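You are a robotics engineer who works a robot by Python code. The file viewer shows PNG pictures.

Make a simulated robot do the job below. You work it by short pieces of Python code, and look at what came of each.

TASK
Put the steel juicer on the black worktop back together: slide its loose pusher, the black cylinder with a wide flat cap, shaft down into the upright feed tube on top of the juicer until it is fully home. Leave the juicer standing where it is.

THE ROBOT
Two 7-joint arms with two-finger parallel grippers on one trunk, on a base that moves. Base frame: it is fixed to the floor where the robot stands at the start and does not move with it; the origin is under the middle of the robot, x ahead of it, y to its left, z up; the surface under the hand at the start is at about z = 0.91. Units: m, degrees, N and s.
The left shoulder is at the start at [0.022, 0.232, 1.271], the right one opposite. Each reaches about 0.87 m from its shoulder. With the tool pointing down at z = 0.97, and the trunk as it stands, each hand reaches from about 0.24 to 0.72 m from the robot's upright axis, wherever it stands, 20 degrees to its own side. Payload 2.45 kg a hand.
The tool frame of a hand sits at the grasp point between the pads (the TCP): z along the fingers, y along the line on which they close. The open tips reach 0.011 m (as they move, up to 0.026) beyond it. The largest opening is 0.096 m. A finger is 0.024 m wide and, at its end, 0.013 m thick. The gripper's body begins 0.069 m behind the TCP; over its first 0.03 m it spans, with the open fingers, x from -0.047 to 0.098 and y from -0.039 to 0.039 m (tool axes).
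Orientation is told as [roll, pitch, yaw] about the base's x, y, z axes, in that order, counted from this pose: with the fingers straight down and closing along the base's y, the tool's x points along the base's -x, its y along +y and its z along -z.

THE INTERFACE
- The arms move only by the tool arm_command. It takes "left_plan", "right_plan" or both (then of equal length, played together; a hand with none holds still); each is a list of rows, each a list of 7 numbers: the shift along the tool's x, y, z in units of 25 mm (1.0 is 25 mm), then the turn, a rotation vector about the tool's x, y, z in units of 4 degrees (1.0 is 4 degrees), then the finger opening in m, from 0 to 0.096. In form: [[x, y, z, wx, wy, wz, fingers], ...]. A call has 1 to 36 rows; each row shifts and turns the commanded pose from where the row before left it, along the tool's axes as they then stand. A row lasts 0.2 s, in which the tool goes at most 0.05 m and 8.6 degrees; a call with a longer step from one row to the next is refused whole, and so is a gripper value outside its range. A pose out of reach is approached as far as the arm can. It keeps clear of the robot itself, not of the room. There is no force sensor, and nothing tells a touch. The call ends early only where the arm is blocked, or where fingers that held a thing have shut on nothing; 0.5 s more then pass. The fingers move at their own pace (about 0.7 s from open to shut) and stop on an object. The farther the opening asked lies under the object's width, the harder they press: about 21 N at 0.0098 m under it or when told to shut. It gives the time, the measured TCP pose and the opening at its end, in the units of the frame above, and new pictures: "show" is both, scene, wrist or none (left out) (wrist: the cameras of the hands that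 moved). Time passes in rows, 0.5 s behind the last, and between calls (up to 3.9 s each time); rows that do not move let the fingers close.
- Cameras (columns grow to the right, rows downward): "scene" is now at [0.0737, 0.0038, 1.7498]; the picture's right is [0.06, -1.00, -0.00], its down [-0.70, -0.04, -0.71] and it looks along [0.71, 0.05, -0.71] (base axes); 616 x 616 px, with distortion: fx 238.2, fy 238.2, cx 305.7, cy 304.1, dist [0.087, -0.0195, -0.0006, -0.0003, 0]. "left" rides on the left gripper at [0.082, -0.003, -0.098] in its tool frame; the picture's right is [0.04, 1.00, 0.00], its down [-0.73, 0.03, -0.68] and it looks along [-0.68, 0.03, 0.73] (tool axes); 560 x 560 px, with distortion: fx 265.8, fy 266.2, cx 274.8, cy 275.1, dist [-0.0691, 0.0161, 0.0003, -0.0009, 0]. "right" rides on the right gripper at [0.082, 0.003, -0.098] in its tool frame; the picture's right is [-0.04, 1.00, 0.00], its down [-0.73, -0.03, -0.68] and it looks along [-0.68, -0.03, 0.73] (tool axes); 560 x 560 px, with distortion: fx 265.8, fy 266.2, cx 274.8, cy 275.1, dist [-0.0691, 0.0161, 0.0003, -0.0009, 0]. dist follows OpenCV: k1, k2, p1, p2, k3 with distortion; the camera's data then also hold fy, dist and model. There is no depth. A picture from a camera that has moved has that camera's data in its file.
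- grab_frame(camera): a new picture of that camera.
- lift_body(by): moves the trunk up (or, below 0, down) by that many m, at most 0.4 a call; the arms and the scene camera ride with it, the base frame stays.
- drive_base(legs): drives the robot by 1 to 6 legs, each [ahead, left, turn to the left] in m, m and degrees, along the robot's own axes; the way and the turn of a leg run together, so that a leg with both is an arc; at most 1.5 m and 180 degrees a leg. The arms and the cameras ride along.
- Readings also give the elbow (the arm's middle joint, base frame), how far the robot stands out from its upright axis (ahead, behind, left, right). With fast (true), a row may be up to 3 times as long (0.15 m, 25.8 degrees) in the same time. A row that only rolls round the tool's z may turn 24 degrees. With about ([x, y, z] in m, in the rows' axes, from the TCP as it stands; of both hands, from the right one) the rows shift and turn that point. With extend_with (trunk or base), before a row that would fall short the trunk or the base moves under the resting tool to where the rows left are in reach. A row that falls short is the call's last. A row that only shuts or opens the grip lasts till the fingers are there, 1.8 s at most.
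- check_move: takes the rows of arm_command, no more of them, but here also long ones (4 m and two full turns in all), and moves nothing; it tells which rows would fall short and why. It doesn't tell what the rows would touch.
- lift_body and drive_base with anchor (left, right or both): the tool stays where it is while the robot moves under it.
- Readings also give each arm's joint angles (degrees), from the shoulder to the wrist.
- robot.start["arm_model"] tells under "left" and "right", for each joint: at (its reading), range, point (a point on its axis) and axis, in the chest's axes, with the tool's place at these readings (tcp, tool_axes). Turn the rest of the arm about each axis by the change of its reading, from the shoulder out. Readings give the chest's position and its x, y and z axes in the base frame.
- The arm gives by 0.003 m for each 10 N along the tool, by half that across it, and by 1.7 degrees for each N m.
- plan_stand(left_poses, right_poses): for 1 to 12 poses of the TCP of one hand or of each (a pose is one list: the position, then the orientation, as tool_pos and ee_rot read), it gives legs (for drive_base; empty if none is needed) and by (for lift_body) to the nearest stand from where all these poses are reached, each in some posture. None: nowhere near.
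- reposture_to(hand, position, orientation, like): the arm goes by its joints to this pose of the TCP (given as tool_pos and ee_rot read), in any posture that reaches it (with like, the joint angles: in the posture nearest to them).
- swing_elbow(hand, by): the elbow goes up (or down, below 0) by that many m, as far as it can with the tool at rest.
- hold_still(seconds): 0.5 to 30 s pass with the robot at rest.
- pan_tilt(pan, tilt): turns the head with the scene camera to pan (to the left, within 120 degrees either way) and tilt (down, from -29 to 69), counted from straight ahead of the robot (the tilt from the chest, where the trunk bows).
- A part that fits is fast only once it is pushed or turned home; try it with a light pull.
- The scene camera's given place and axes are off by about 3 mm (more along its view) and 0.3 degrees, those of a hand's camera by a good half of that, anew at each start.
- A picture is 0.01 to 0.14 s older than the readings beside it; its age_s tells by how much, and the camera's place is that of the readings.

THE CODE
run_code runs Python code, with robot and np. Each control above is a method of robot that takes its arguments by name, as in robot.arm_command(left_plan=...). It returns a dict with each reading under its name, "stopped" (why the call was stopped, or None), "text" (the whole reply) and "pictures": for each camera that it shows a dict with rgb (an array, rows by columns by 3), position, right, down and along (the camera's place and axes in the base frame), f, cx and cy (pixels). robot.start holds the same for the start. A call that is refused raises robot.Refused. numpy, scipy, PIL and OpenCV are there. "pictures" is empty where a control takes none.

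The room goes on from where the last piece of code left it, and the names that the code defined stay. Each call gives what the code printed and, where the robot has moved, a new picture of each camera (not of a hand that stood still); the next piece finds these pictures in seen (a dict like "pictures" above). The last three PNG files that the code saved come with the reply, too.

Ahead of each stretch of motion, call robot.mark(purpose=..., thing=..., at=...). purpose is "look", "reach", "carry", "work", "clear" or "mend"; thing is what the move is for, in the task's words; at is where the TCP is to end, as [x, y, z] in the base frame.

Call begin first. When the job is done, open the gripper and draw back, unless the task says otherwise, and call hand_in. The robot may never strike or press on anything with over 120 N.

Request:
begin()

```text
The code runs in /workdir/runs/start0.
t: 0.0
left_tool_pos: [0.4878, 0.1336, 1.4334]
left_ee_rot: [0.1, 0.1, 0.0]
left_gripper_width: 0.0963
left_joint angles: [133.0, 19.6, -97.0, 60.9, 122.8, -115.1, 46.3]
left_elbow: [0.2726, 0.3173, 1.4957]
right_tool_pos: [0.396, -0.2223, 1.3692]
right_ee_rot: [0.0, 0.2, -0.2]
right_gripper_width: 0.0961
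right_joint angles: [126.4, 45.0, -84.6, 97.9, 121.8, -115.2, 61.5]
right_elbow: [0.2338, -0.4539, 1.4281]
trunk travel left (down, up): [-0.438, 0.128]
robot x, y, heading: [-0.0017, 0.0016, -0.3]
stands out: [0.541, 0.275, 0.391, 0.526]
chest position: [0.0056, -0.0022, 1.2703]
chest axes: [[0.9999, 0.0, -0.0127], [0.0, 1.0, 0.0008], [0.0127, -0.0008, 0.9999]]
head pan, tilt: [3.7, 44.7]
at 0 s; pictures: scene, right, left
```

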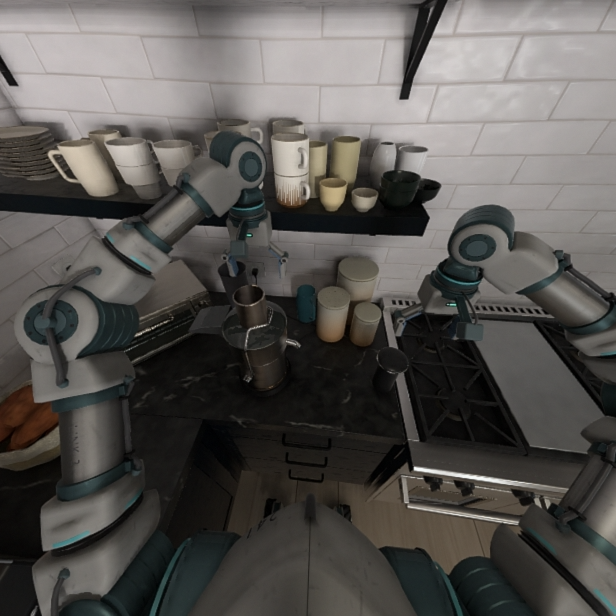

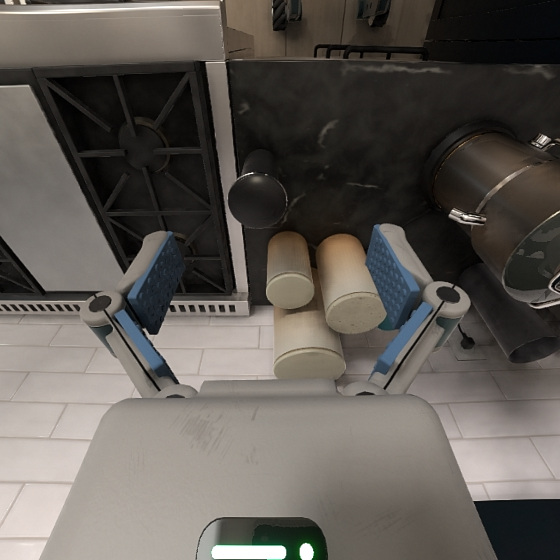

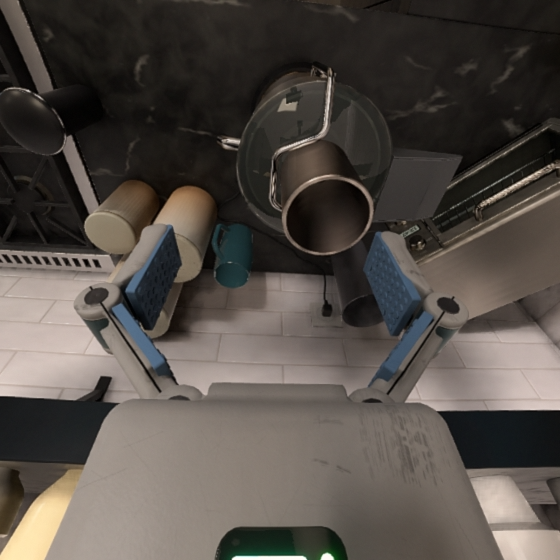

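```python
from PIL import Image
import cv2
S=robot.start
print(S.keys())
P=S['pictures']
for k,p in P.items():
    print(k,{a:(b if a!='rgb' else b.shape) for a,b in p.items()})
def crop(p,box,name,s=5,gam=0.7):
    im=p['rgb'][box[1]:box[3],box[0]:box[2]].astype(float)/255
    im=(im**gam*255).astype(np.uint8)
    Image.fromarray(im).resize((im.shape[1]*s,im.shape[0]*s),Image.BICUBIC).save(name)
crop(P['scene'],(200,250,420,410),'a.png',5)
crop(P['right'],(200,120,320,250),'b.png',8)
crop(P['left'],(210,50,420,290),'c.png',4)
print(S['arm_model'])
```

```text
dict_keys(['stopped', 'text', 't', 'left_tool_pos', 'left_ee_rot', 'left_gripper_width', 'left_joint angles', 'left_elbow', 'right_tool_pos', 'right_ee_rot', 'right_gripper_width', 'right_joint angles', 'right_elbow', 'trunk travel left (down, up)', 'robot x, y, heading', 'stands out', 'chest position', 'chest axes', 'head pan, tilt', 'pictures', 'arm_model'])
scene {'position': array([0.0737, 0.0038, 1.7498]), 'right': array([ 0.0638, -0.998 , -0.0011]), 'down': array([-0.704 , -0.0442, -0.7088]), 'along': array([ 0.7073,  0.046 , -0.7054]), 'f': 238.2, 'cx': 305.7, 'cy': 304.1, 'fy': 238.2, 'dist': array([ 0.087 , -0.0195, -0.0006, -0.0003,  0.    ]), 'model': 'radial', 'age_s': 0.101, 'rgb': (616, 616, 3)}
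right {'position': array([ 0.3144, -0.2182,  1.4665]), 'right': array([0.0406, 0.9992, 0.0029]), 'down': array([ 0.7348, -0.0318,  0.6775]), 'along': array([ 0.677 , -0.0254, -0.7355]), 'f': 265.8, 'cx': 274.8, 'cy': 275.1, 'fy': 266.2, 'dist': array([-0.0691,  0.0161,  0.0003, -0.0009,  0.    ]), 'model': 'radial', 'age_s': 0.107, 'rgb': (560, 560, 3)}
left {'position': array([0.4081, 0.1299, 1.5326]), 'right': array([-0.0396,  0.9992,  0.0013]), 'down': array([0.7349, 0.0282, 0.6776]), 'along': array([ 0.677 ,  0.0279, -0.7354]), 'f': 265.8, 'cx': 274.8, 'cy': 275.1, 'fy': 266.2, 'dist': array([-0.0691,  0.0161,  0.0003, -0.0009,  0.    ]), 'model': 'radial', 'age_s': 0.116, 'rgb': (560, 560, 3)}
{'left': {'at': [133.01, 19.57, -97.05, 60.94, 122.76, -115.13, 46.31], 'range': [[-66.0, 170.0], [-23.0, 147.0], [-147.0, 147.0], [2.0, 144.0], [-164.0, 164.0], [-115.0, 115.0], [-172.0, 172.0]], 'point': [[0.0152, 0.1625, 0.0011], [0.0152, 0.2335, 0.001], [0.0859, 0.268, 0.0674], [0.2608, 0.3202, 0.2266], [0.337, 0.2766, 0.2858], [0.4702, 0.1356, 0.3795], [0.4711, 0.1356, 0.3245]], 'axis': [[0.0, -1.0, 0.0008], [-0.6848, 0.0006, 0.7287], [-0.6866, -0.3355, -0.645], [0.6497, 0.115, -0.7515], [-0.6187, 0.6543, -0.4348], [-0.723, -0.6908, -0.0107], [-0.0155, 0.0007, 0.9999]], 'slides': [False, False, False, False, False, False, False], 'tcp': [0.4734, 0.1355, 0.1729], 'tool_axes': [[-0.9999, 0.0, -0.0155], [0.0, 1.0, -0.0007], [0.0155, -0.0007, -0.9999]]}, 'right': {'at': [126.38, 44.98, -84.57, 97.9, 121.8, -115.2, 61.54], 'range': [[-66.0, 170.0], [-23.0, 147.0], [-147.0, 147.0], [2.0, 144.0], [-164.0, 164.0], [-115.0, 115.0], [-172.0, 172.0]], 'point': [[0.0152, -0.1603, 0.0014], [0.0152, -0.2313, 0.0014], [0.0737, -0.3041, 0.0449], [0.2256, -0.4523, 0.1614], [0.288, -0.3901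, 0.22], [0.3797, -0.2188, 0.3131], [0.3805, -0.2188, 0.2582]], 'axis': [[0.0, -1.0, 0.0008], [0.5962, -0.0007, -0.8029], [0.568, -0.7064, 0.4223], [-0.6472, -0.0664, 0.7594], [0.4256, 0.795, 0.4322], [0.8785, -0.4775, 0.0132], [0.015, 0.0, -0.9999]], 'slides': [False, False, False, False, False, False, False], 'tcp': [0.3828, -0.2188, 0.1066], 'tool_axes': [[-0.9999, 0.0011, -0.015], [0.0011, 1.0, 0.0], [0.015, 0.0, -0.9999]]}}
at 0 s; pictures: a.png, b.png, c.png
```

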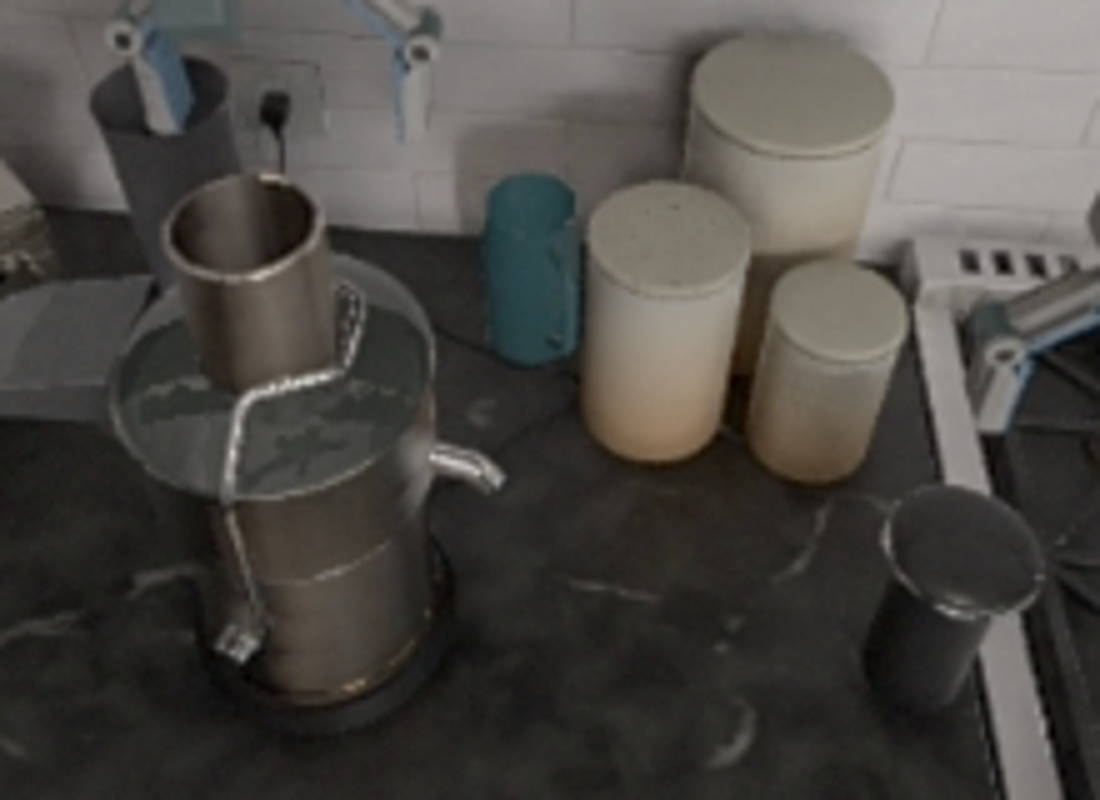

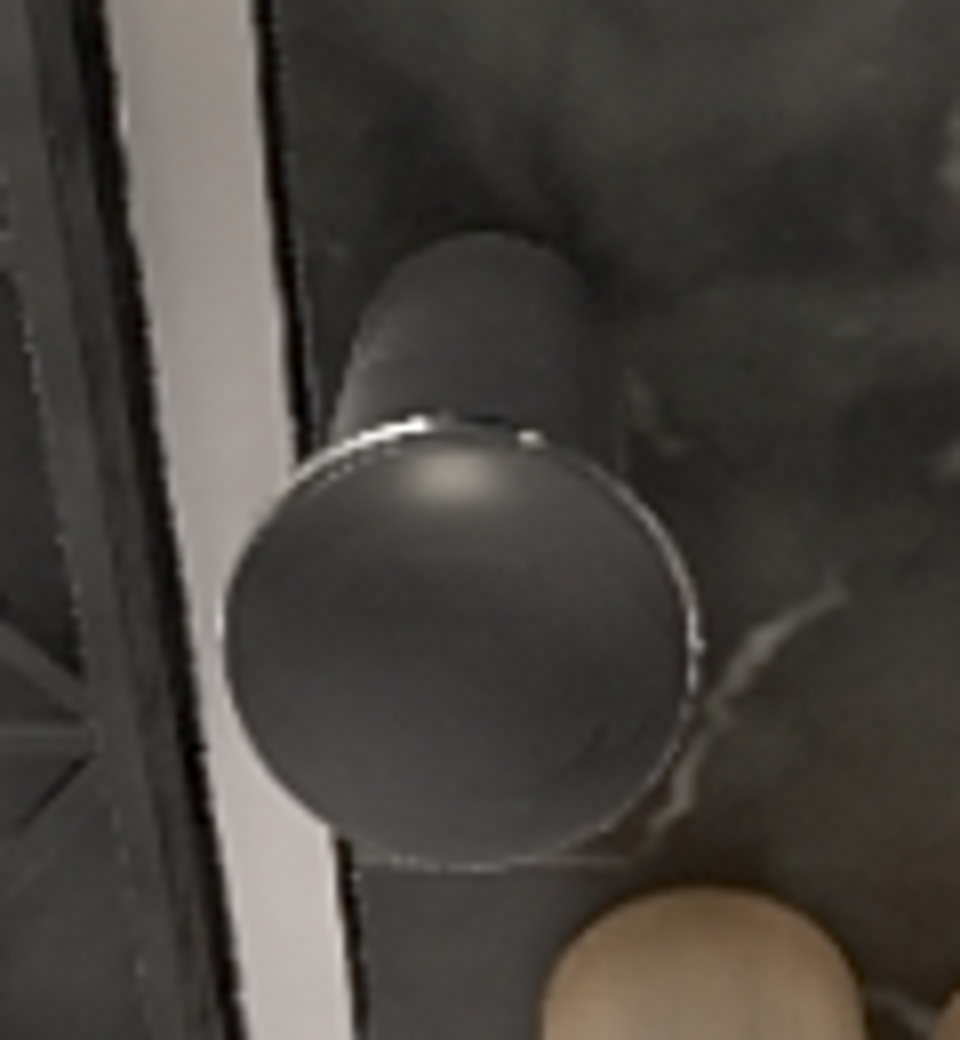

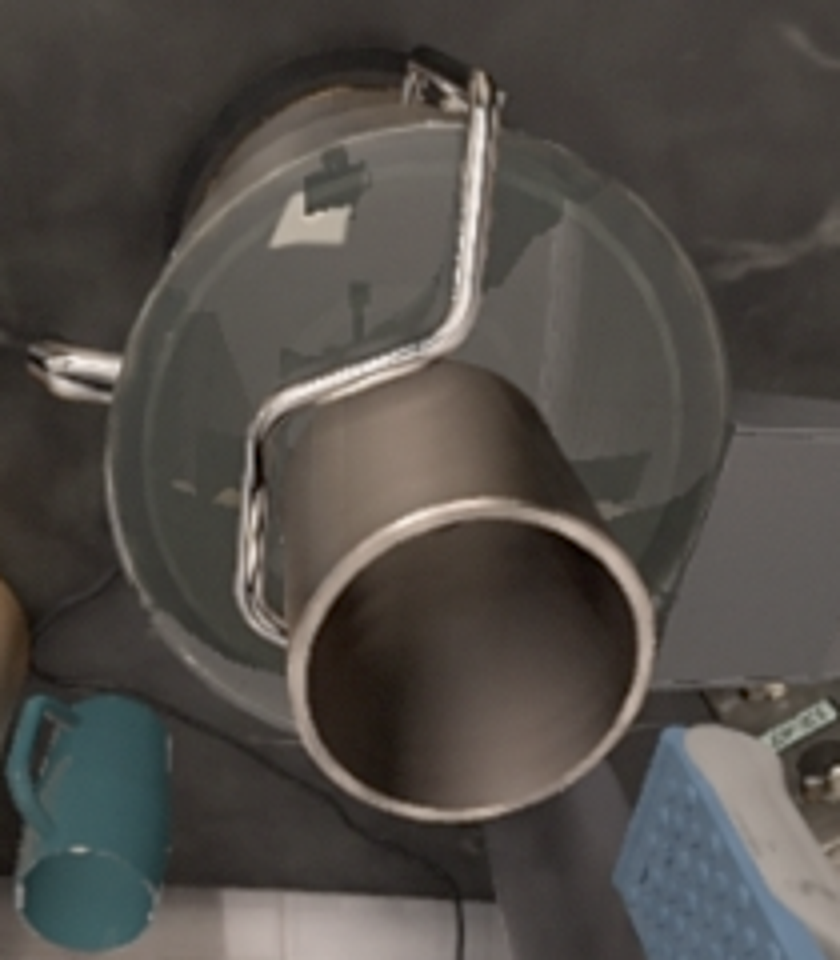

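```python
from scipy.optimize import least_squares
from scipy.spatial.transform import Rotation as Rot
def K(p): return np.array([[p['f'],0,p['cx']],[0,p.get('fy',p['f']),p['cy']],[0,0,1.]])
def Rm(p): return np.array([p['right'],p['down'],p['along']])
def ray(p,uv):
    uv=np.array(uv,float).reshape(-1,1,2)
    n=cv2.undistortPointsIter(uv,K(p),np.array(p['dist']),None,None,(3,50,1e-9)).reshape(-1,2)
    d=np.c_[n,np.ones(len(n))]@Rm(p)
    return d/np.linalg.norm(d,axis=1)[:,None]
def proj(p,X):
    X=np.array(X,float).reshape(-1,3)
    c=(X-p['position'])@Rm(p).T
    return cv2.projectPoints(c,np.zeros(3),np.zeros(3),K(p),np.array(p['dist']))[0].reshape(-1,2)
def onz(p,uv,z):
    d=ray(p,uv); t=(z-p['position'][2])/d[:,2]
    return p['position']+d*t[:,None]
def tri(obs):
    A=np.zeros((3,3));b=np.zeros(3)
    for p,uv in obs:
        d=ray(p,uv)[0];M=np.eye(3)-np.outer(d,d);A+=M;b+=M@p['position']
    X=np.linalg.solve(A,b)
    return X,[np.round(proj(p,X)[0]-uv,1) for p,uv in obs]
def unc(pts,box,s): return (np.array(pts,float)+.5)/s-.5+np.array(box[:2])
def fitc(obs,x0):
    def f(x):
        r=[]
        for p,uv in obs:
            Q=onz(p,uv,x[2]); dist=np.linalg.norm(Q-p['position'],axis=1)
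            r+=list((np.linalg.norm(Q[:,:2]-x[:2],axis=1)-x[3])/dist*p['f'])
        return np.array(r)
    s=least_squares(f,x0); return s.x,np.round(s.fun,1)
sb=(200,250);rb=(200,120);lb=(210,50)
tube_s=unc([(163,238),(180,200),(220,178),(265,172),(305,187),(326,218),(305,257),(255,277),(210,276),(178,262)],sb,5)
tube_l=unc([(287,670),(305,600),(360,540),(430,503),(500,496),(570,514),(630,565),(656,640),(635,720),(570,785),(500,818),(440,824),(360,801),(305,742)],lb,4)
print(fitc([(P['scene'],tube_s),(P['left'],tube_l)],[.55,.17,1.28,.04]))
cap_s=unc([(882,535),(900,500),(945,484),(1000,500),(1035,535),(1046,572),(1025,607),(975,619),(925,602),(893,570)],sb,5)
cap_r=unc([(220,640),(245,540),(320,455),(420,420),(530,432),(630,490),(690,580),(702,650),(670,755),(590,835),(470,868),(360,845),(260,760)],rb,8)
print(fitc([(P['scene'],cap_s),(P['right'],cap_r)],[.55,-.25,1.05,.04]))
crop(P['left'],(0,60,130,180),'a.png',8)
crop(P['right'],(400,100,560,380),'b.png',4)
crop(P['scene'],(0,100,450,260),'c.png',3)
```

```text
(array([0.53169208, 0.18291145, 1.32090399, 0.04206448]), array([ 0.8,  0.7,  0.2, -0.1, -1.2, -0.7, -0.1, -0.1, -0. ,  0.4, -0.2,
        0.6,  0.3,  0.7,  0.1, -0.5, -0.9, -0.3,  0.2, -0.3,  0.6,  0.6,
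        0.1, -0.9]))
(array([ 0.52501697, -0.25499164,  1.05530647,  0.05106624]), array([ 0.8,  0.8,  1.2,  0.9, -0. , -0.7, -1.5, -1.2, -0.3,  0.3, -0.1,
       -0.1,  0.6,  0.7,  0.4,  0.2, -0.1, -0.3, -0.9, -0.5, -0. ,  0.1,
       -0.2]))
at 0 s; pictures: a.png, b.png, c.png
```

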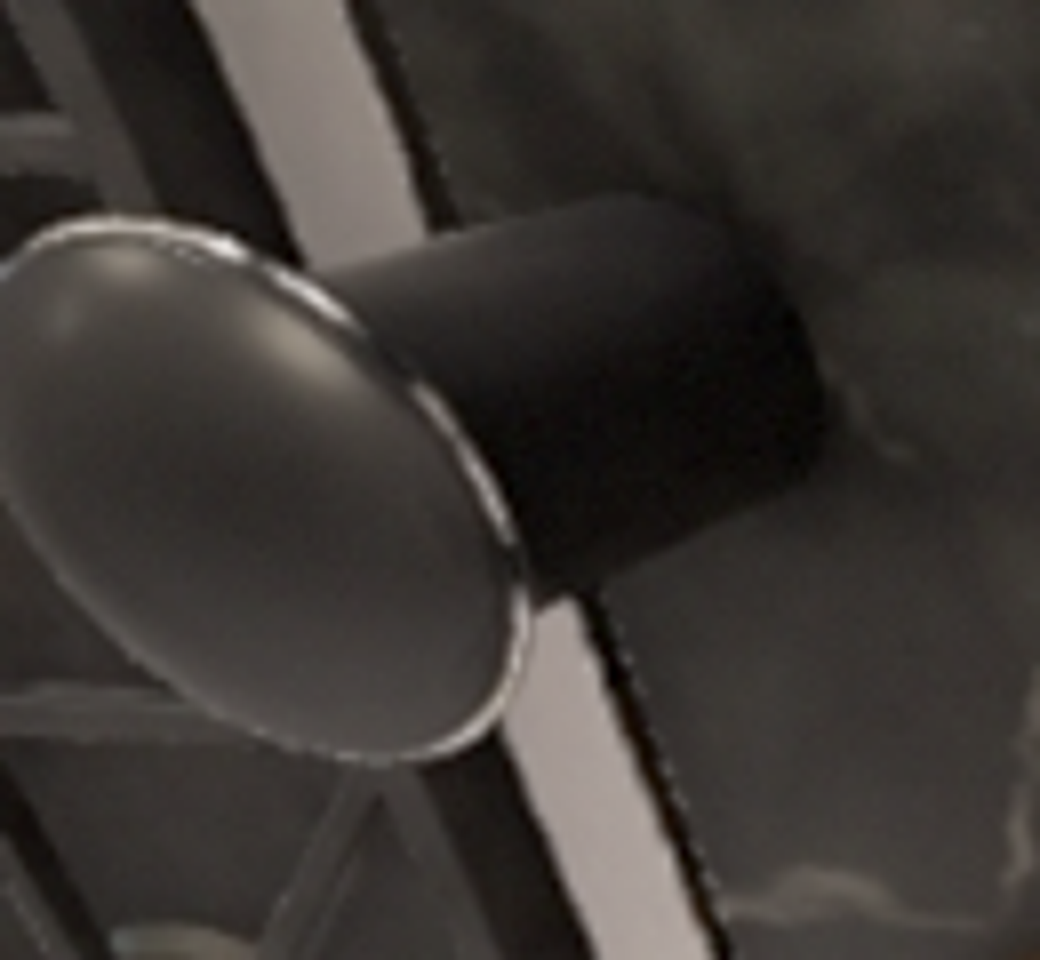

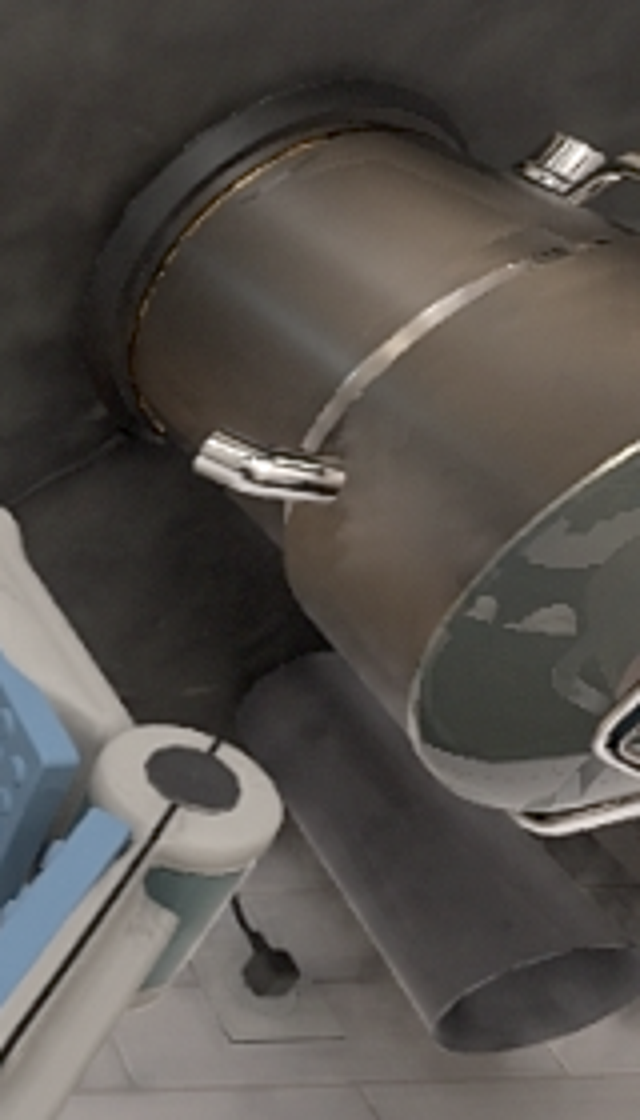

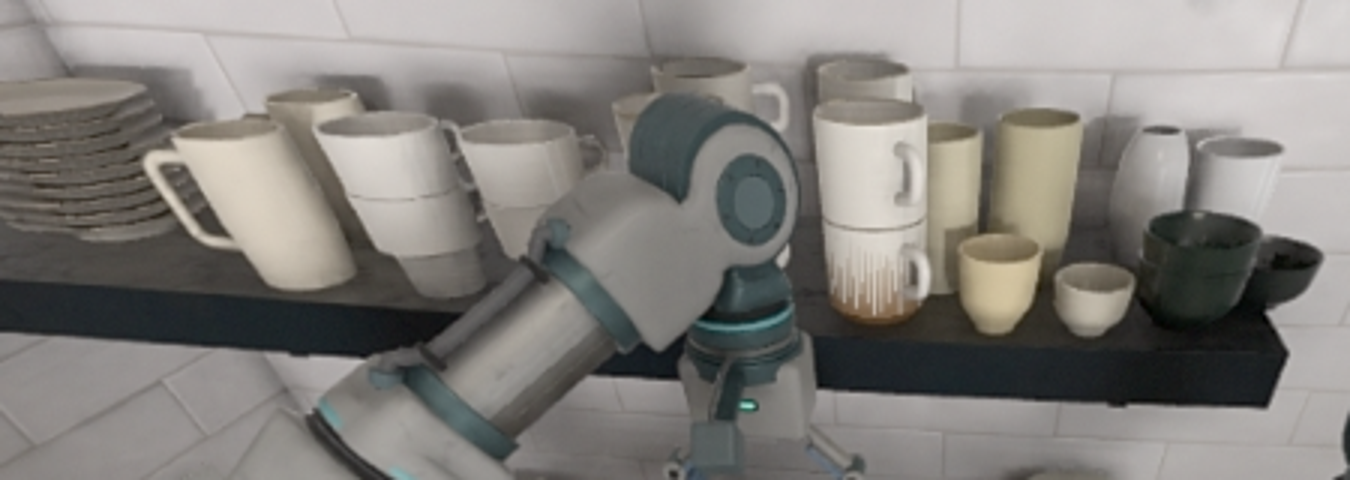

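```python
cap_l=unc([(0,265),(50,228),(120,214),(200,228),(280,265),(350,315),(425,392),(485,480),(522,555),(533,620),(515,695),(460,748),(385,769),(290,750),(200,705),(120,645),(50,565),(0,480)],(0,60),8)
for ob in ([(P['scene'],cap_s),(P['right'],cap_r),(P['left'],cap_l)],[(P['right'],cap_r),(P['left'],cap_l)]):
    print(fitc(ob,[.55,-.25,1.05,.04]))
bot_l=unc([(630,192),(700,208),(760,255),(805,330),(828,410),(805,470)],(0,60),8)
bot_r=unc([(390,290),(430,248),(485,232),(540,245),(582,290)],rb,8)
bot_s=unc([(863,655),(875,690),(910,712),(950,700)],sb,5)
print(fitc([(P['scene'],bot_s),(P['right'],bot_r),(P['left'],bot_l)],[.525,-.255,.91,.035]))
# shelf
print('shelf corner bottom',tri([(P['scene'],unc([(1268,406)],(0,100),3)[0]),(P['right'],(474,500))]))
for z in (1.35,1.4,1.45,1.5):
    print(z,onz(P['scene'],unc([(1268,406),(840,387),(0,330)],(0,100),3),z).round(3).tolist(),onz(P['left'],[(0,398),(100,401),(450,411),(559,411),(0,461),(80,463),(470,468),(559,466)],z).round(3).tolist())
crop(P['left'],(0,350,560,560),'a.png',2,0.5)
crop(P['right'],(400,440,560,560),'b.png',4,0.5)
```

```text
(array([ 0.51576582, -0.25313697,  1.07350082,  0.04940621]), array([ 2.2,  1.3,  0.7, -0.4, -1.5, -1.7, -1.6, -0.1,  1.3,  2. , -0.3,
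       -0.3,  0.3,  0.4,  0. , -0.3, -0.6, -0.8, -1.4, -1. , -0.4, -0.2,
       -0.4, -0.1, -0.1,  0.1,  0.3,  0.2,  0. , -0.3, -0.3,  0.2,  0.3,
       -0. , -0.1,  0.5,  0.7,  0.9,  1.2,  1. ,  0.8]))
(array([ 0.51571431, -0.25392831,  1.07328063,  0.04939833]), array([-0.8, -0.7,  0. ,  0.2,  0.1,  0. , -0.1, -0.3, -0.9, -0.6, -0.3,
       -0.3, -0.8, -0.2, -0.2,  0.1,  0.3,  0.3,  0.2, -0. , -0.1,  0.5,
        0.6,  0.2,  0. ,  0.5,  0.6,  0.8,  1. ,  0.8,  0.5]))
(array([ 0.51489477, -0.25195224,  0.91346839,  0.03320109]), array([ 1.4,  0.9, -0.1, -1.3, -0.1,  0.4,  0.4, -0.1, -1.6,  0.6,  0.6,
        0.2, -0.6, -0.1, -0. ]))
shelf corner bottom (array([ 0.4663415 , -0.15978566,  1.49271909]), [array([-15.4,  22.4]), array([ -3.7, 163.3])])
1.35 [[0.815, -0.327, 1.35], [0.836, 0.143, 1.35], [0.869, 1.114, 1.35]] [[0.899, -0.351, 1.35], [0.891, -0.161, 1.35], [0.919, 0.489, 1.35], [0.931, 0.734, 1.35], [1.424, -0.717, 1.35], [1.408, -0.448, 1.35], [1.454, 0.848, 1.35], [1.457, 1.184, 1.35]]
1.4 [[0.722, -0.286, 1.4], [0.741, 0.125, 1.4], [0.769, 0.975, 1.4]] [[0.765, -0.219, 1.4], [0.759, -0.081, 1.4], [0.779, 0.391, 1.4], [0.788, 0.568, 1.4], [1.146, -0.485, 1.4], [1.134, -0.289, 1.4], [1.168, 0.651, 1.4], [1.17, 0.896, 1.4]]
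1.45 [[0.629, -0.244, 1.45], [0.645, 0.108, 1.45], [0.67, 0.836, 1.45]] [[0.63, -0.088, 1.45], [0.627, -0.002, 1.45], [0.639, 0.292, 1.45], [0.645, 0.403, 1.45], [0.868, -0.253, 1.45], [0.86, -0.131, 1.45], [0.881, 0.455, 1.45], [0.883, 0.607, 1.45]]
1.5 [[0.537, -0.203, 1.5], [0.55, 0.091, 1.5], [0.57, 0.697, 1.5]] [[0.496, 0.044, 1.5], [0.494, 0.078, 1.5], [0.499, 0.194, 1.5], [0.501, 0.238, 1.5], [0.59, -0.021, 1.5], [0.587, 0.027, 1.5], [0.595, 0.258, 1.5], [0.595, 0.318, 1.5]]
at 0 s; pictures: a.png, b.png
```

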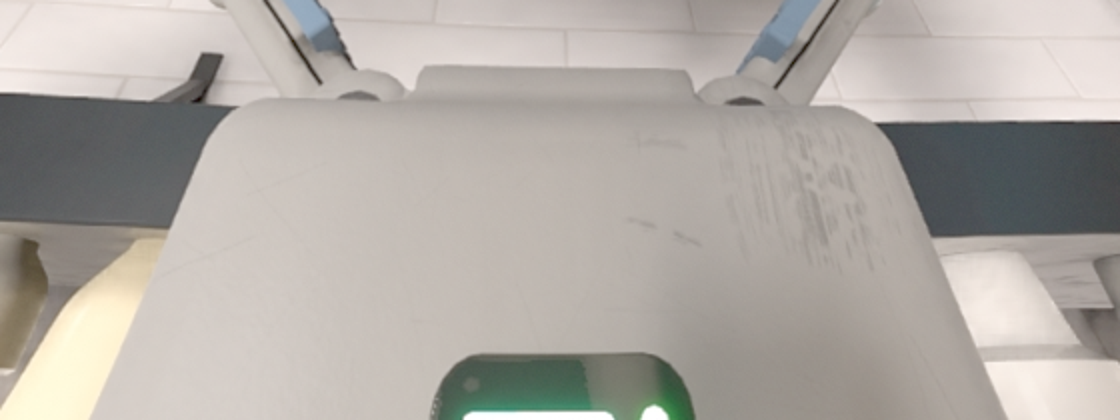

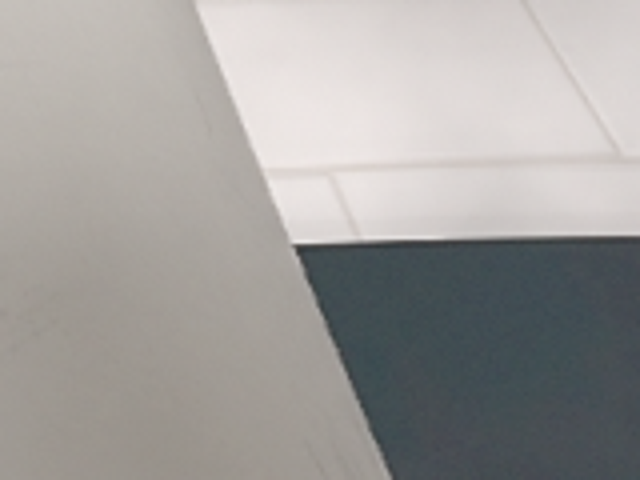

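```python
lid_l=unc([(105,450),(125,350),(180,250),(260,175),(350,135),(450,122),(560,150),(650,215),(710,310),(730,410),(120,550),(160,630)],lb,4)
lid_s=unc([(110,400),(130,455),(180,490),(260,502),(340,482),(405,435),(435,370),(420,305),(370,262),(130,335)],sb,5)
lid_r=unc([(638,443),(550,505),(470,585),(425,660),(412,730),(440,785),(510,810)],(400,100),4)
print('lid',fitc([(P['scene'],lid_s),(P['left'],lid_l),(P['right'],lid_r)],[.55,.17,1.2,.1]))
print('bar',tri([(P['scene'],unc([(243,398)],sb,5)[0]),(P['left'],unc([(455,335)],lb,4)[0])]),tri([(P['scene'],unc([(343,372)],sb,5)[0]),(P['left'],unc([(262,415)],lb,4)[0])]))
print('can small',tri([(P['scene'],unc([(838,310)],sb,5)[0]),(P['right'],(290,291)),(P['left'],(110,232))]))
print('can mid',tri([(P['scene'],unc([(668,237)],sb,5)[0]),(P['right'],(355,314))]))
AM=S['arm_model']
def fk(h,q,st=None):
    st=st or S
    m=AM[h];R=np.eye(3);t=np.zeros(3);pts=[]
    for i in range(7):
        p=np.array(m['point'][i]);a=np.array(m['axis'][i]);a=a/np.linalg.norm(a)
        pts.append(R@p+t)
        Ri=Rot.from_rotvec(a*np.radians(q[i]-m['at'][i])).as_matrix()
        t=t+R@(p-Ri@p);R=R@Ri
    C=np.array(st['chest axes']).T;c=np.array(st['chest position'])
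    return c+C@(R@np.array(m['tcp'])+t), C@R@np.array(m['tool_axes']).T, np.array(pts)@C.T+c
R0=np.diag([-1.,1,-1])
def Rof(e): return Rot.from_euler('xyz',e,degrees=True).as_matrix()@R0
def eof(R): return Rot.from_matrix(R@R0.T).as_euler('xyz',degrees=True)
def Rside(psi):
    z=np.array([np.cos(np.radians(psi)),np.sin(np.radians(psi)),0]);x=np.array([0,0,1.]);return np.c_[x,np.cross(z,x),z]
def ik(h,p,R,q0,w=1e-4):
    rg=np.array(AM[h]['range'])
    def f(q):
        a,b,_=fk(h,q);return np.r_[a-p,0.2*Rot.from_matrix(b@R.T).as_rotvec(),w*np.radians(q-q0)]
    s=least_squares(f,np.clip(q0,rg[:,0]+1,rg[:,1]-1),bounds=(rg[:,0],rg[:,1]));return s.x,np.linalg.norm(s.fun[:6])
print(fk('right',S['right_joint angles'])[0])
rng=np.random.default_rng(0)
for p,psi in (([.516,-.253,1.04],0),([.516,-.253,1.04],30),([.516,-.253,1.04],50),([.532,.183,1.47],50),([.532,.183,1.335],50)):
    print(p,psi)
    for q0 in ([30,30,-30,100,120,-30,150],[30,30,-30,100,0,30,-90],[30,30,-30,100,-90,30,0],[30,30,-30,100,0,-30,90]):
        q,e=ik('right',np.array(p),Rside(psi),np.array(q0,float));print('  ',q.round(0),round(e,4),fk('right',q)[2][3].round(2))
```

```text
lid (array([0.53407284, 0.18401728, 1.20235857, 0.09679761]), array([ 0.6,  0.7,  0.5,  0.2, -0.4, -0.9, -1.4, -0.8,  0.8,  0.7,  0.2,
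        0. ,  0.3,  0.6,  0.2,  0. , -0.7, -1. , -0.6,  0. , -0.1, -0. ,
        1. ,  0.9,  0.2, -0.9, -1.2, -0. ,  1.4]))
bar (array([0.47891998, 0.1852146 , 1.23964116]), [array([ 0.9, -0.1]), array([ 2.4, -0.6])]) (array([0.50151371, 0.13568655, 1.23866619]), [array([ 0.5, -0.2]), array([ 1.2, -0.6])])
can small (array([ 0.72171618, -0.19771186,  1.07562131]), [array([1.5, 0.4]), array([1.7, 0.1]), array([1.2, 0.6])])
can mid (array([ 0.77189838, -0.06066136,  1.10130803]), [array([ 0.1, -0.2]), array([ 0.1, -0.4])])
[ 0.38972385 -0.22126007  1.37184379]
[0.516, -0.253, 1.04] 0
   [ -3. -16.  14. 123.  30. -32. 139.] 0.0 [ 0.03 -0.15  0.94]
   [  -2.   31.  -18.  123.  -35.  -36. -120.] 0.0 [ 0.04 -0.4   0.97]
   [  -5.   -5.    7.  123. -164.   28.  -19.] 0.0 [ 0.02 -0.21  0.93]
   [ -4. -14.  13. 123.  28. -31. 142.] 0.0 [ 0.03 -0.15  0.94]
[0.516, -0.253, 1.04] 30
   [ -3.  40.  -8. 114.  81. -14. 140.] 0.0 [ 0.04 -0.45  1.01]
   [   2.   53.  -21.  114.  -21.   -1. -110.] 0.0 [ 0.05 -0.5   1.06]
   [  -0.   49.  -16.  114. -111.    4.  -22.] 0.0 [ 0.05 -0.49  1.04]
   [ -3.  19.   8. 114.  77. -36. 130.] 0.0 [ 0.03 -0.35  0.95]
[0.516, -0.253, 1.04] 50
   [  4.  39.  -3. 101. 117. -41. 106.] 0.0 [ 0.07 -0.45  1.  ]
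   [  14.   59.  -31.  101.  -17.   26. -106.] 0.0 [ 0.09 -0.52  1.1 ]
   [  4.  30.   4. 101. -73.  50. -69.] 0.0 [ 0.07 -0.41  0.98]
   [  7.  17.  15. 101.  95. -63. 114.] 0.0 [ 0.09 -0.34  0.95]
[0.532, 0.183, 1.47] 50
   [ 68. -23. -18.  91.  30. -68. 172.] 0.0283 [ 0.32 -0.09  1.18]
   [  97.    8.  -64.   93.   38.  -45. -128.] 0.0 [ 0.36 -0.26  1.33]
   [  79.   -6.  -40.   93. -148.   60.   26.] 0.0 [ 0.36 -0.18  1.23]
   [ 68. -23. -18.  91.  30. -68. 172.] 0.0283 [ 0.32 -0.09  1.18]
[0.532, 0.183, 1.335] 50
   [ 45. -23. -25. 102.  20. -61. 172.] 0.0052 [ 0.26 -0.09  1.07]
   [  80.   11.  -68.  102.   19.  -43. -123.] 0.0 [ 0.36 -0.27  1.22]
   [  56.   -7.  -40.  102. -158.   55.   17.] 0.0 [ 0.31 -0.17  1.1 ]
   [ 45. -23. -25. 102.  20. -61. 172.] 0.0052 [ 0.26 -0.09  1.07]
at 0 s; pictures: none, as the robot has not moved
```

```python
from scipy.spatial.transform import Slerp
last=S
def pose(h,st=None):
    st=st or last
    return np.array(st[h+'_tool_pos'],float),Rof(st[h+'_ee_rot'])
def torows(p,R,poses):
    rows=[]
    for p1,R1,g in poses:
        rows.append([*map(float,R.T@(p1-p)/0.025),*map(float,np.degrees(Rot.from_matrix(R.T@R1).as_rotvec())/4),float(g)])
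        p,R=np.array(p1),R1
    return rows
def sl(Ra,Rb,s): return Ra@Rot.from_rotvec(s*Rot.from_matrix(Ra.T@Rb).as_rotvec()).as_matrix()
def ease(n,a=0.25):
    t=(np.arange(n)+.5)/n;v=np.minimum(1,np.minimum(t,1-t)/a+0.1);return np.cumsum(v)/v.sum()
def line(p,R,p1,R1,g,n): return [(p+(np.array(p1)-p)*s,sl(R,R1,s),g) for s in ease(n)]
PU=np.array([.5157,-.2535,1.04]);TU=np.array([.532,.183,1.321])
p,R=pose('right')
for a,b in ((45,80),(50,90)):
    Ra,Rb=Rside(a),Rside(b)
    pre=PU-0.10*Ra[:,2]
    up=np.array([.516,-.15,1.47]);ab=np.array([.532,.183,1.47]);dn=np.array([.532,.183,1.335])
    ps=line(p,R,pre,Ra,.096,12)+line(pre,Ra,PU,Ra,.096,2)+line(PU,Ra,up,Rside(a+10),.096,6)+line(up,Rside(a+10),ab,Rb,.096,6)+line(ab,Rb,dn,Rb,.096,3)+line(dn,Rb,dn-.09*Rb[:,2],Rb,.096,2)
    print(robot.check_move(right_plan=torows(p,R,ps))['text'])
    q=np.array(S['right_joint angles'])
    for i,(p1,R1,g) in enumerate(ps):
        q,e=ik('right',p1,R1,q)
        if i%2: print(i,q.round(0),round(e,4),fk('right',q)[2][[3,5]].round(2).tolist())
p,R=pose('left')
print(robot.check_move(left_plan=torows(p,R,line(p,R,[.477,.335,1.42],Rof([0,0,-70]),.096,11)))['text'])
print('grate',tri([(P['scene'],(423,441)),(P['right'],(200,66))]))
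print('stove front',tri([(P['scene'],(414,467)),(P['right'],(222,28))]))
crop(P['left'],(275,165,385,265),'a.png',8,0.4)
crop(P['scene'],(380,250,510,360),'b.png',8,0.6)
```

```text
right hand would fall short: row 9 (row 9: joint 5 at its end (1 is at the shoulder); short by 0.025 m and 11.0 degrees; another posture of the arm reaches the last pose; with extend_with the robot looks for a place from which the rows are in reach)
1 [ 122.   51.  -86.   99.  125. -108.   67.] 0.0 [[0.22, -0.48, 1.4], [0.41, -0.27, 1.54]]
3 [113.  65. -88. 103. 131. -90.  76.] 0.0 [[0.18, -0.53, 1.34], [0.42, -0.36, 1.45]]
5 [102.  78. -93. 107. 140. -69.  78.] 0.0 [[0.12, -0.56, 1.29], [0.41, -0.44, 1.33]]
7 [  89.   87. -101.  110.  161.  -46.   67.] 0.0 [[0.07, -0.57, 1.26], [0.37, -0.48, 1.2]]
9 [-16.  71.  -1. 110. 164. -35.  69.] 0.0 [[0.02, -0.56, 1.16], [0.32, -0.48, 1.09]]
11 [-19.  61.   1. 109. 163. -30.  72.] 0.0 [[-0.01, -0.53, 1.11], [0.3, -0.47, 1.04]]
13 [  8.  57. -24. 105. 154. -20.  79.] 0.0 [[0.07, -0.51, 1.08], [0.37, -0.4, 1.04]]
15 [ 32.  70. -40. 117. 154. -10.  98.] 0.0 [[0.11, -0.55, 1.17], [0.38, -0.38, 1.17]]
17 [ 99.  72. -87. 118. 130. -10. 149.] 0.0 [[0.15, -0.55, 1.29], [0.39, -0.34, 1.34]]
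19 [118.  63. -89. 109. 127. -20. 165.] 0.0 [[0.18, -0.53, 1.36], [0.4, -0.32, 1.47]]
21 [116.  50. -89. 105. 128. -16. 164.] 0.0 [[0.24, -0.48, 1.38], [0.42, -0.23, 1.47]]
23 [109.  30. -82.  92. 131. -17. 158.] 0.0 [[0.32, -0.38, 1.38], [0.47, -0.11, 1.47]]
25 [104.  13. -75.  76. 133. -24. 148.] 0.0 [[0.35, -0.28, 1.36], [0.5, -0.02, 1.47]]
27 [ 94.  15. -77.  84. 130. -18. 143.] 0.0 [[0.36, -0.3, 1.3], [0.5, -0.02, 1.38]]
29 [ 88.  23. -76.  92. 130. -17. 140.] 0.0 [[0.35, -0.34, 1.26], [0.49, -0.06, 1.34]]
every row is in reach
1 [ 122.   50.  -86.   98.  125. -109.   66.] 0.0 [[0.23, -0.48, 1.4], [0.41, -0.26, 1.54]]
3 [113.  64. -89. 101. 131. -92.  75.] 0.0 [[0.19, -0.53, 1.34], [0.43, -0.36, 1.45]]
5 [102.  76. -93. 104. 141. -72.  76.] 0.0 [[0.13, -0.56, 1.29], [0.42, -0.44, 1.33]]
7 [  89.   84. -100.  106.  161.  -52.   66.] 0.0 [[0.08, -0.57, 1.26], [0.38, -0.49, 1.2]]
9 [ -7.  72.  -9. 105. 164. -42.  70.] 0.0 [[0.04, -0.56, 1.16], [0.34, -0.5, 1.09]]
11 [-13.  63.  -3. 104. 163. -37.  73.] 0.0 [[0.01, -0.54, 1.11], [0.32, -0.49, 1.04]]
13 [ 11.  56. -25. 101. 153. -27.  82.] 0.0 [[0.08, -0.51, 1.08], [0.38, -0.41, 1.04]]
15 [ 30.  68. -36. 113. 150. -19. 102.] 0.0 [[0.11, -0.54, 1.16], [0.39, -0.39, 1.17]]
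17 [ 74.  69. -57. 115. 127. -22. 147.] 0.0 [[0.17, -0.54, 1.24], [0.4, -0.35, 1.34]]
19 [ 94.  59. -60. 105. 121. -33. 164.] 0.0 [[0.22, -0.51, 1.3], [0.41, -0.33, 1.47]]
21 [ 95.  46. -62. 100. 120. -32. 163.] 0.0 [[0.28, -0.46, 1.31], [0.45, -0.24, 1.47]]
23 [ 94.  24. -61.  85. 124. -36. 152.] 0.0 [[0.34, -0.35, 1.31], [0.5, -0.12, 1.47]]
25 [ 94.   5. -57.  66. 128. -44. 139.] 0.0 [[0.36, -0.24, 1.31], [0.53, -0.02, 1.47]]
27 [ 83.   9. -59.  74. 126. -39. 135.] 0.0 [[0.36, -0.26, 1.24], [0.53, -0.02, 1.38]]
29 [ 77.  15. -58.  81. 127. -40. 132.] 0.0 [[0.35, -0.3, 1.21], [0.53, -0.07, 1.34]]
every row is in reach
grate (array([ 0.34173616, -0.3449281 ,  0.90317299]), [array([0.3, 0.2]), array([0.5, 0.3])])
stove front (array([ 0.28783815, -0.31209769,  0.85050795]), [array([-1.9, -1.5]), array([-3. , -2.5])])
at 0 s; pictures: scene, a.png, b.png
```

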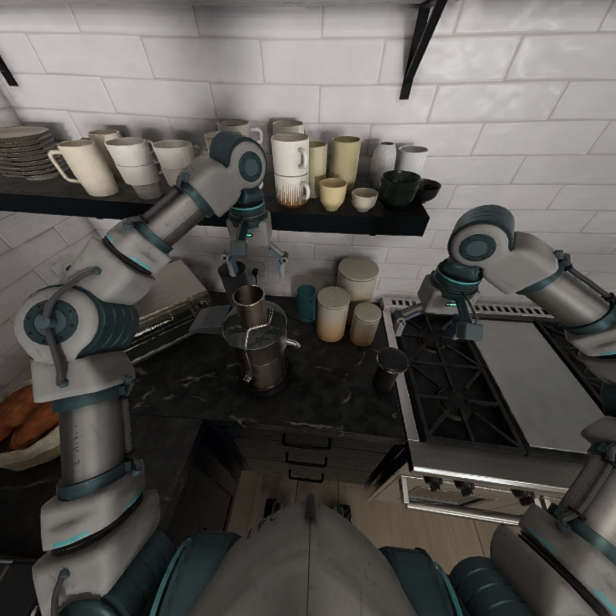

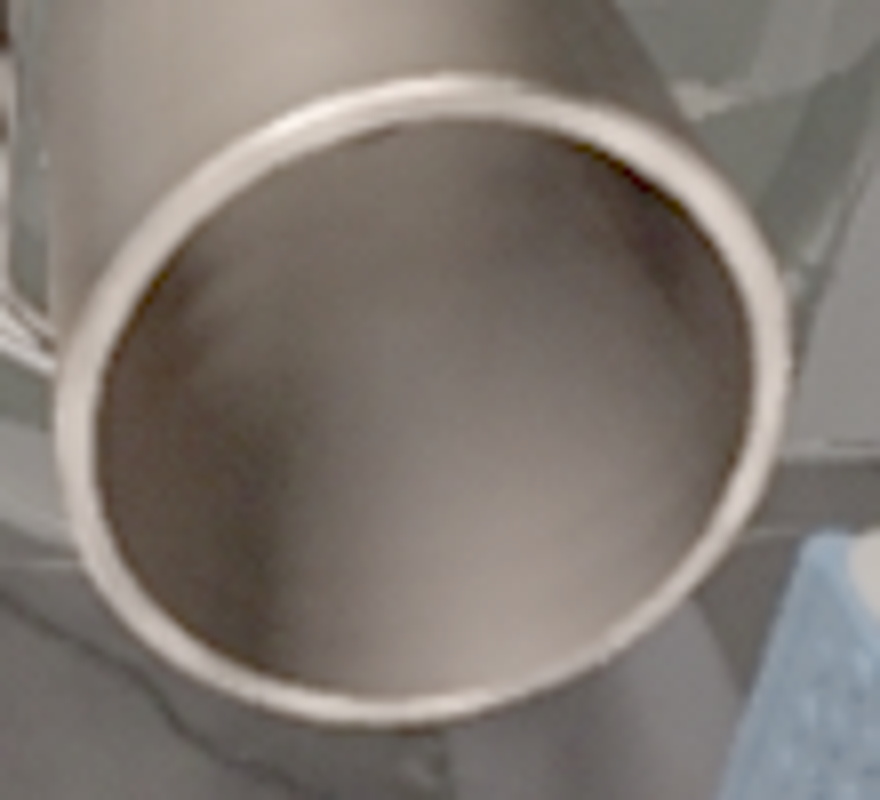

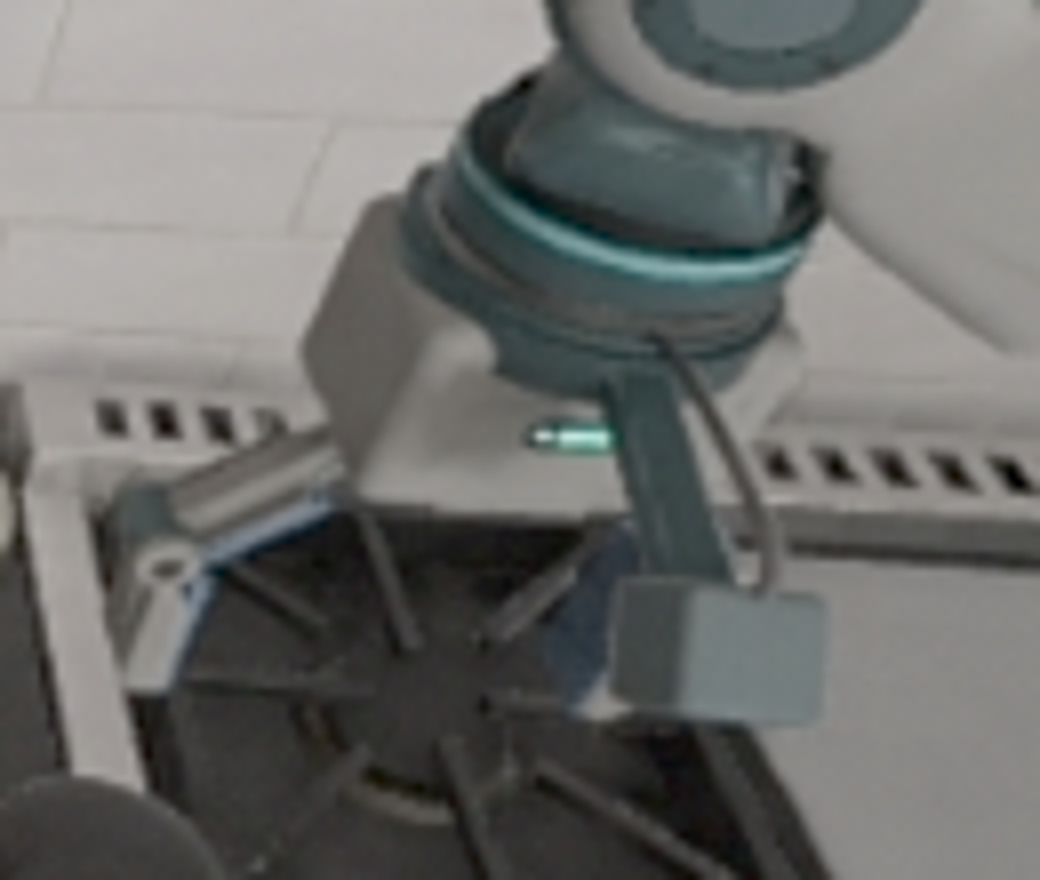

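```python
def show(r):
    print(r['stopped'])
    for k in ('left_tool_pos','left_ee_rot','right_tool_pos','right_ee_rot','right_gripper_width','right_joint angles','right_elbow','chest position'):
        if k in r: print(k,r[k])
Ra=Rside(52);Rb=Rside(88)
p,R=pose('right')
pre=np.array([.5157,-.2535,1.042])-0.10*Ra[:,2]
rr=torows(p,R,line(p,R,pre,Ra,.096,24))
print(np.linalg.norm(np.array(rr)[:,3:6],axis=1).max()*4)
c=robot.check_move(right_plan=rr)['text'];print(c)
if 'every row' in c:
    p,R=pose('left')
    robot.mark(purpose='clear',thing='feed tube of the juicer',at=[.477,.335,1.42])
    r1=robot.arm_command(left_plan=torows(p,R,line(p,R,[.477,.335,1.42],Rof([0,0,-70]),.096,12)),show='both');show(r1)
    robot.mark(purpose='reach',thing='pusher',at=pre.tolist())
    last=robot.arm_command(right_plan=rr);show(last)
```

```text
7.496632205811909
every row is in reach
None
left_tool_pos [0.4749, 0.3356, 1.4232]
left_ee_rot [-0.1, -0.3, -69.7]
right_tool_pos [0.396, -0.2203, 1.3692]
right_ee_rot [0.0, 0.2, -0.2]
right_gripper_width 0.0961
right_joint angles [126.3, 45.0, -84.6, 97.8, 121.8, -115.2, 61.5]
right_elbow [0.2359, -0.4542, 1.4302]
chest position [0.0065, 0.0008, 1.2712]
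None
left_tool_pos [0.4747, 0.3341, 1.4223]
left_ee_rot [-0.1, -0.3, -69.7]
right_tool_pos [0.4532, -0.3293, 1.0437]
right_ee_rot [-170.4, 89.6, 61.6]
right_gripper_width 0.0961
right_joint angles [-12.5, 61.4, -1.7, 103.3, 158.9, -40.3, 77.3]
right_elbow [0.0141, -0.5316, 1.1031]
chest position [0.0064, -0.0016, 1.2705]
at 10 s; pictures: scene, right, left
```

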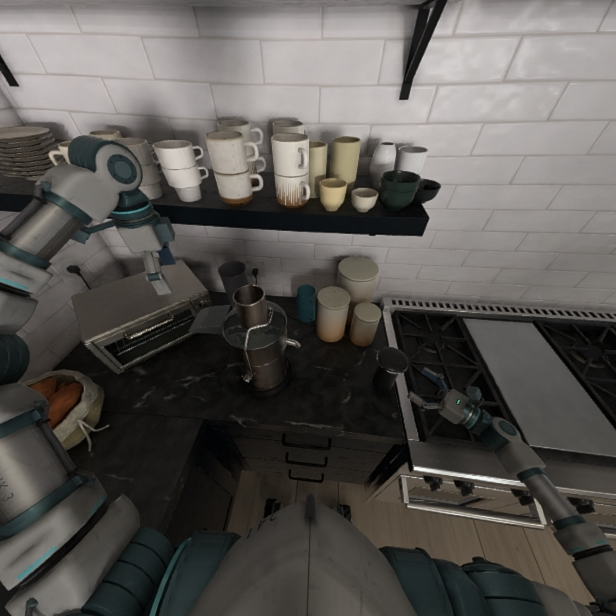

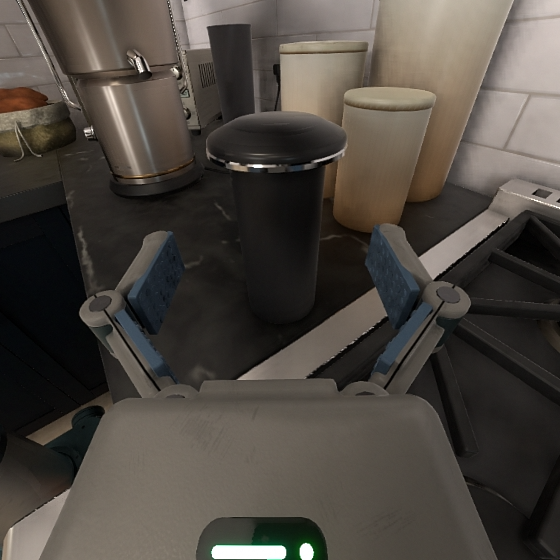

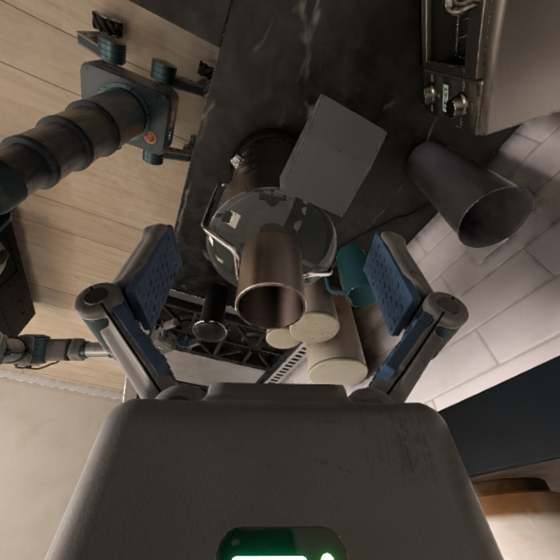

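```python
P1=dict(seen)
print(pose('right')[1].round(4)); print({a:b for a,b in P1['right'].items() if a!='rgb'})
def circ(c,r,n=90):
    a=np.linspace(0,2*np.pi,n,endpoint=False);return np.c_[c[0]+r*np.cos(a),c[1]+r*np.sin(a),np.full(n,c[2])]
def over(p,box,name,s,sets,gam=0.6):
    im=p['rgb'][box[1]:box[3],box[0]:box[2]].astype(float)/255
    im=(im**gam*255).astype(np.uint8)
    im=np.array(Image.fromarray(im).resize((im.shape[1]*s,im.shape[0]*s),Image.BICUBIC))
    for X,col in zip(sets,[(255,0,0),(0,255,0),(0,200,255),(255,255,0),(255,0,255)]):
        for u in (proj(p,X)-box[:2]+.5)*s-.5: cv2.circle(im,(int(round(u[0])),int(round(u[1]))),1,col,-1)
    Image.fromarray(im).save(name)
crop(P1['right'],(190,100,370,335),'a.png',5,0.5)
over(P1['right'],(190,100,370,335),'b.png',4,[circ([.5157,-.2535,1.073],.0494),circ([.5157,-.2535,.913],.034)],0.5)
over(P1['left'],(220,220,325,345),'c.png',8,[circ(TU,.042,30)])
```

```text
[[-0.0033  0.788   0.6157]
 [-0.0061 -0.6157  0.788 ]
 [ 1.     -0.0012  0.0069]]
{'position': array([ 0.3953, -0.4099,  1.1242]), 'right': array([ 0.7886, -0.6135, -0.0411]), 'down': array([-0.4381, -0.5136, -0.7377]), 'along': array([ 0.4315,  0.5998, -0.6738]), 'f': 265.8, 'cx': 274.8, 'cy': 275.1, 'fy': 266.2, 'dist': array([-0.0691,  0.0161,  0.0003, -0.0009,  0.    ]), 'model': 'radial', 'age_s': 0.087}
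at 10 s; pictures: a.png, b.png, c.png
```

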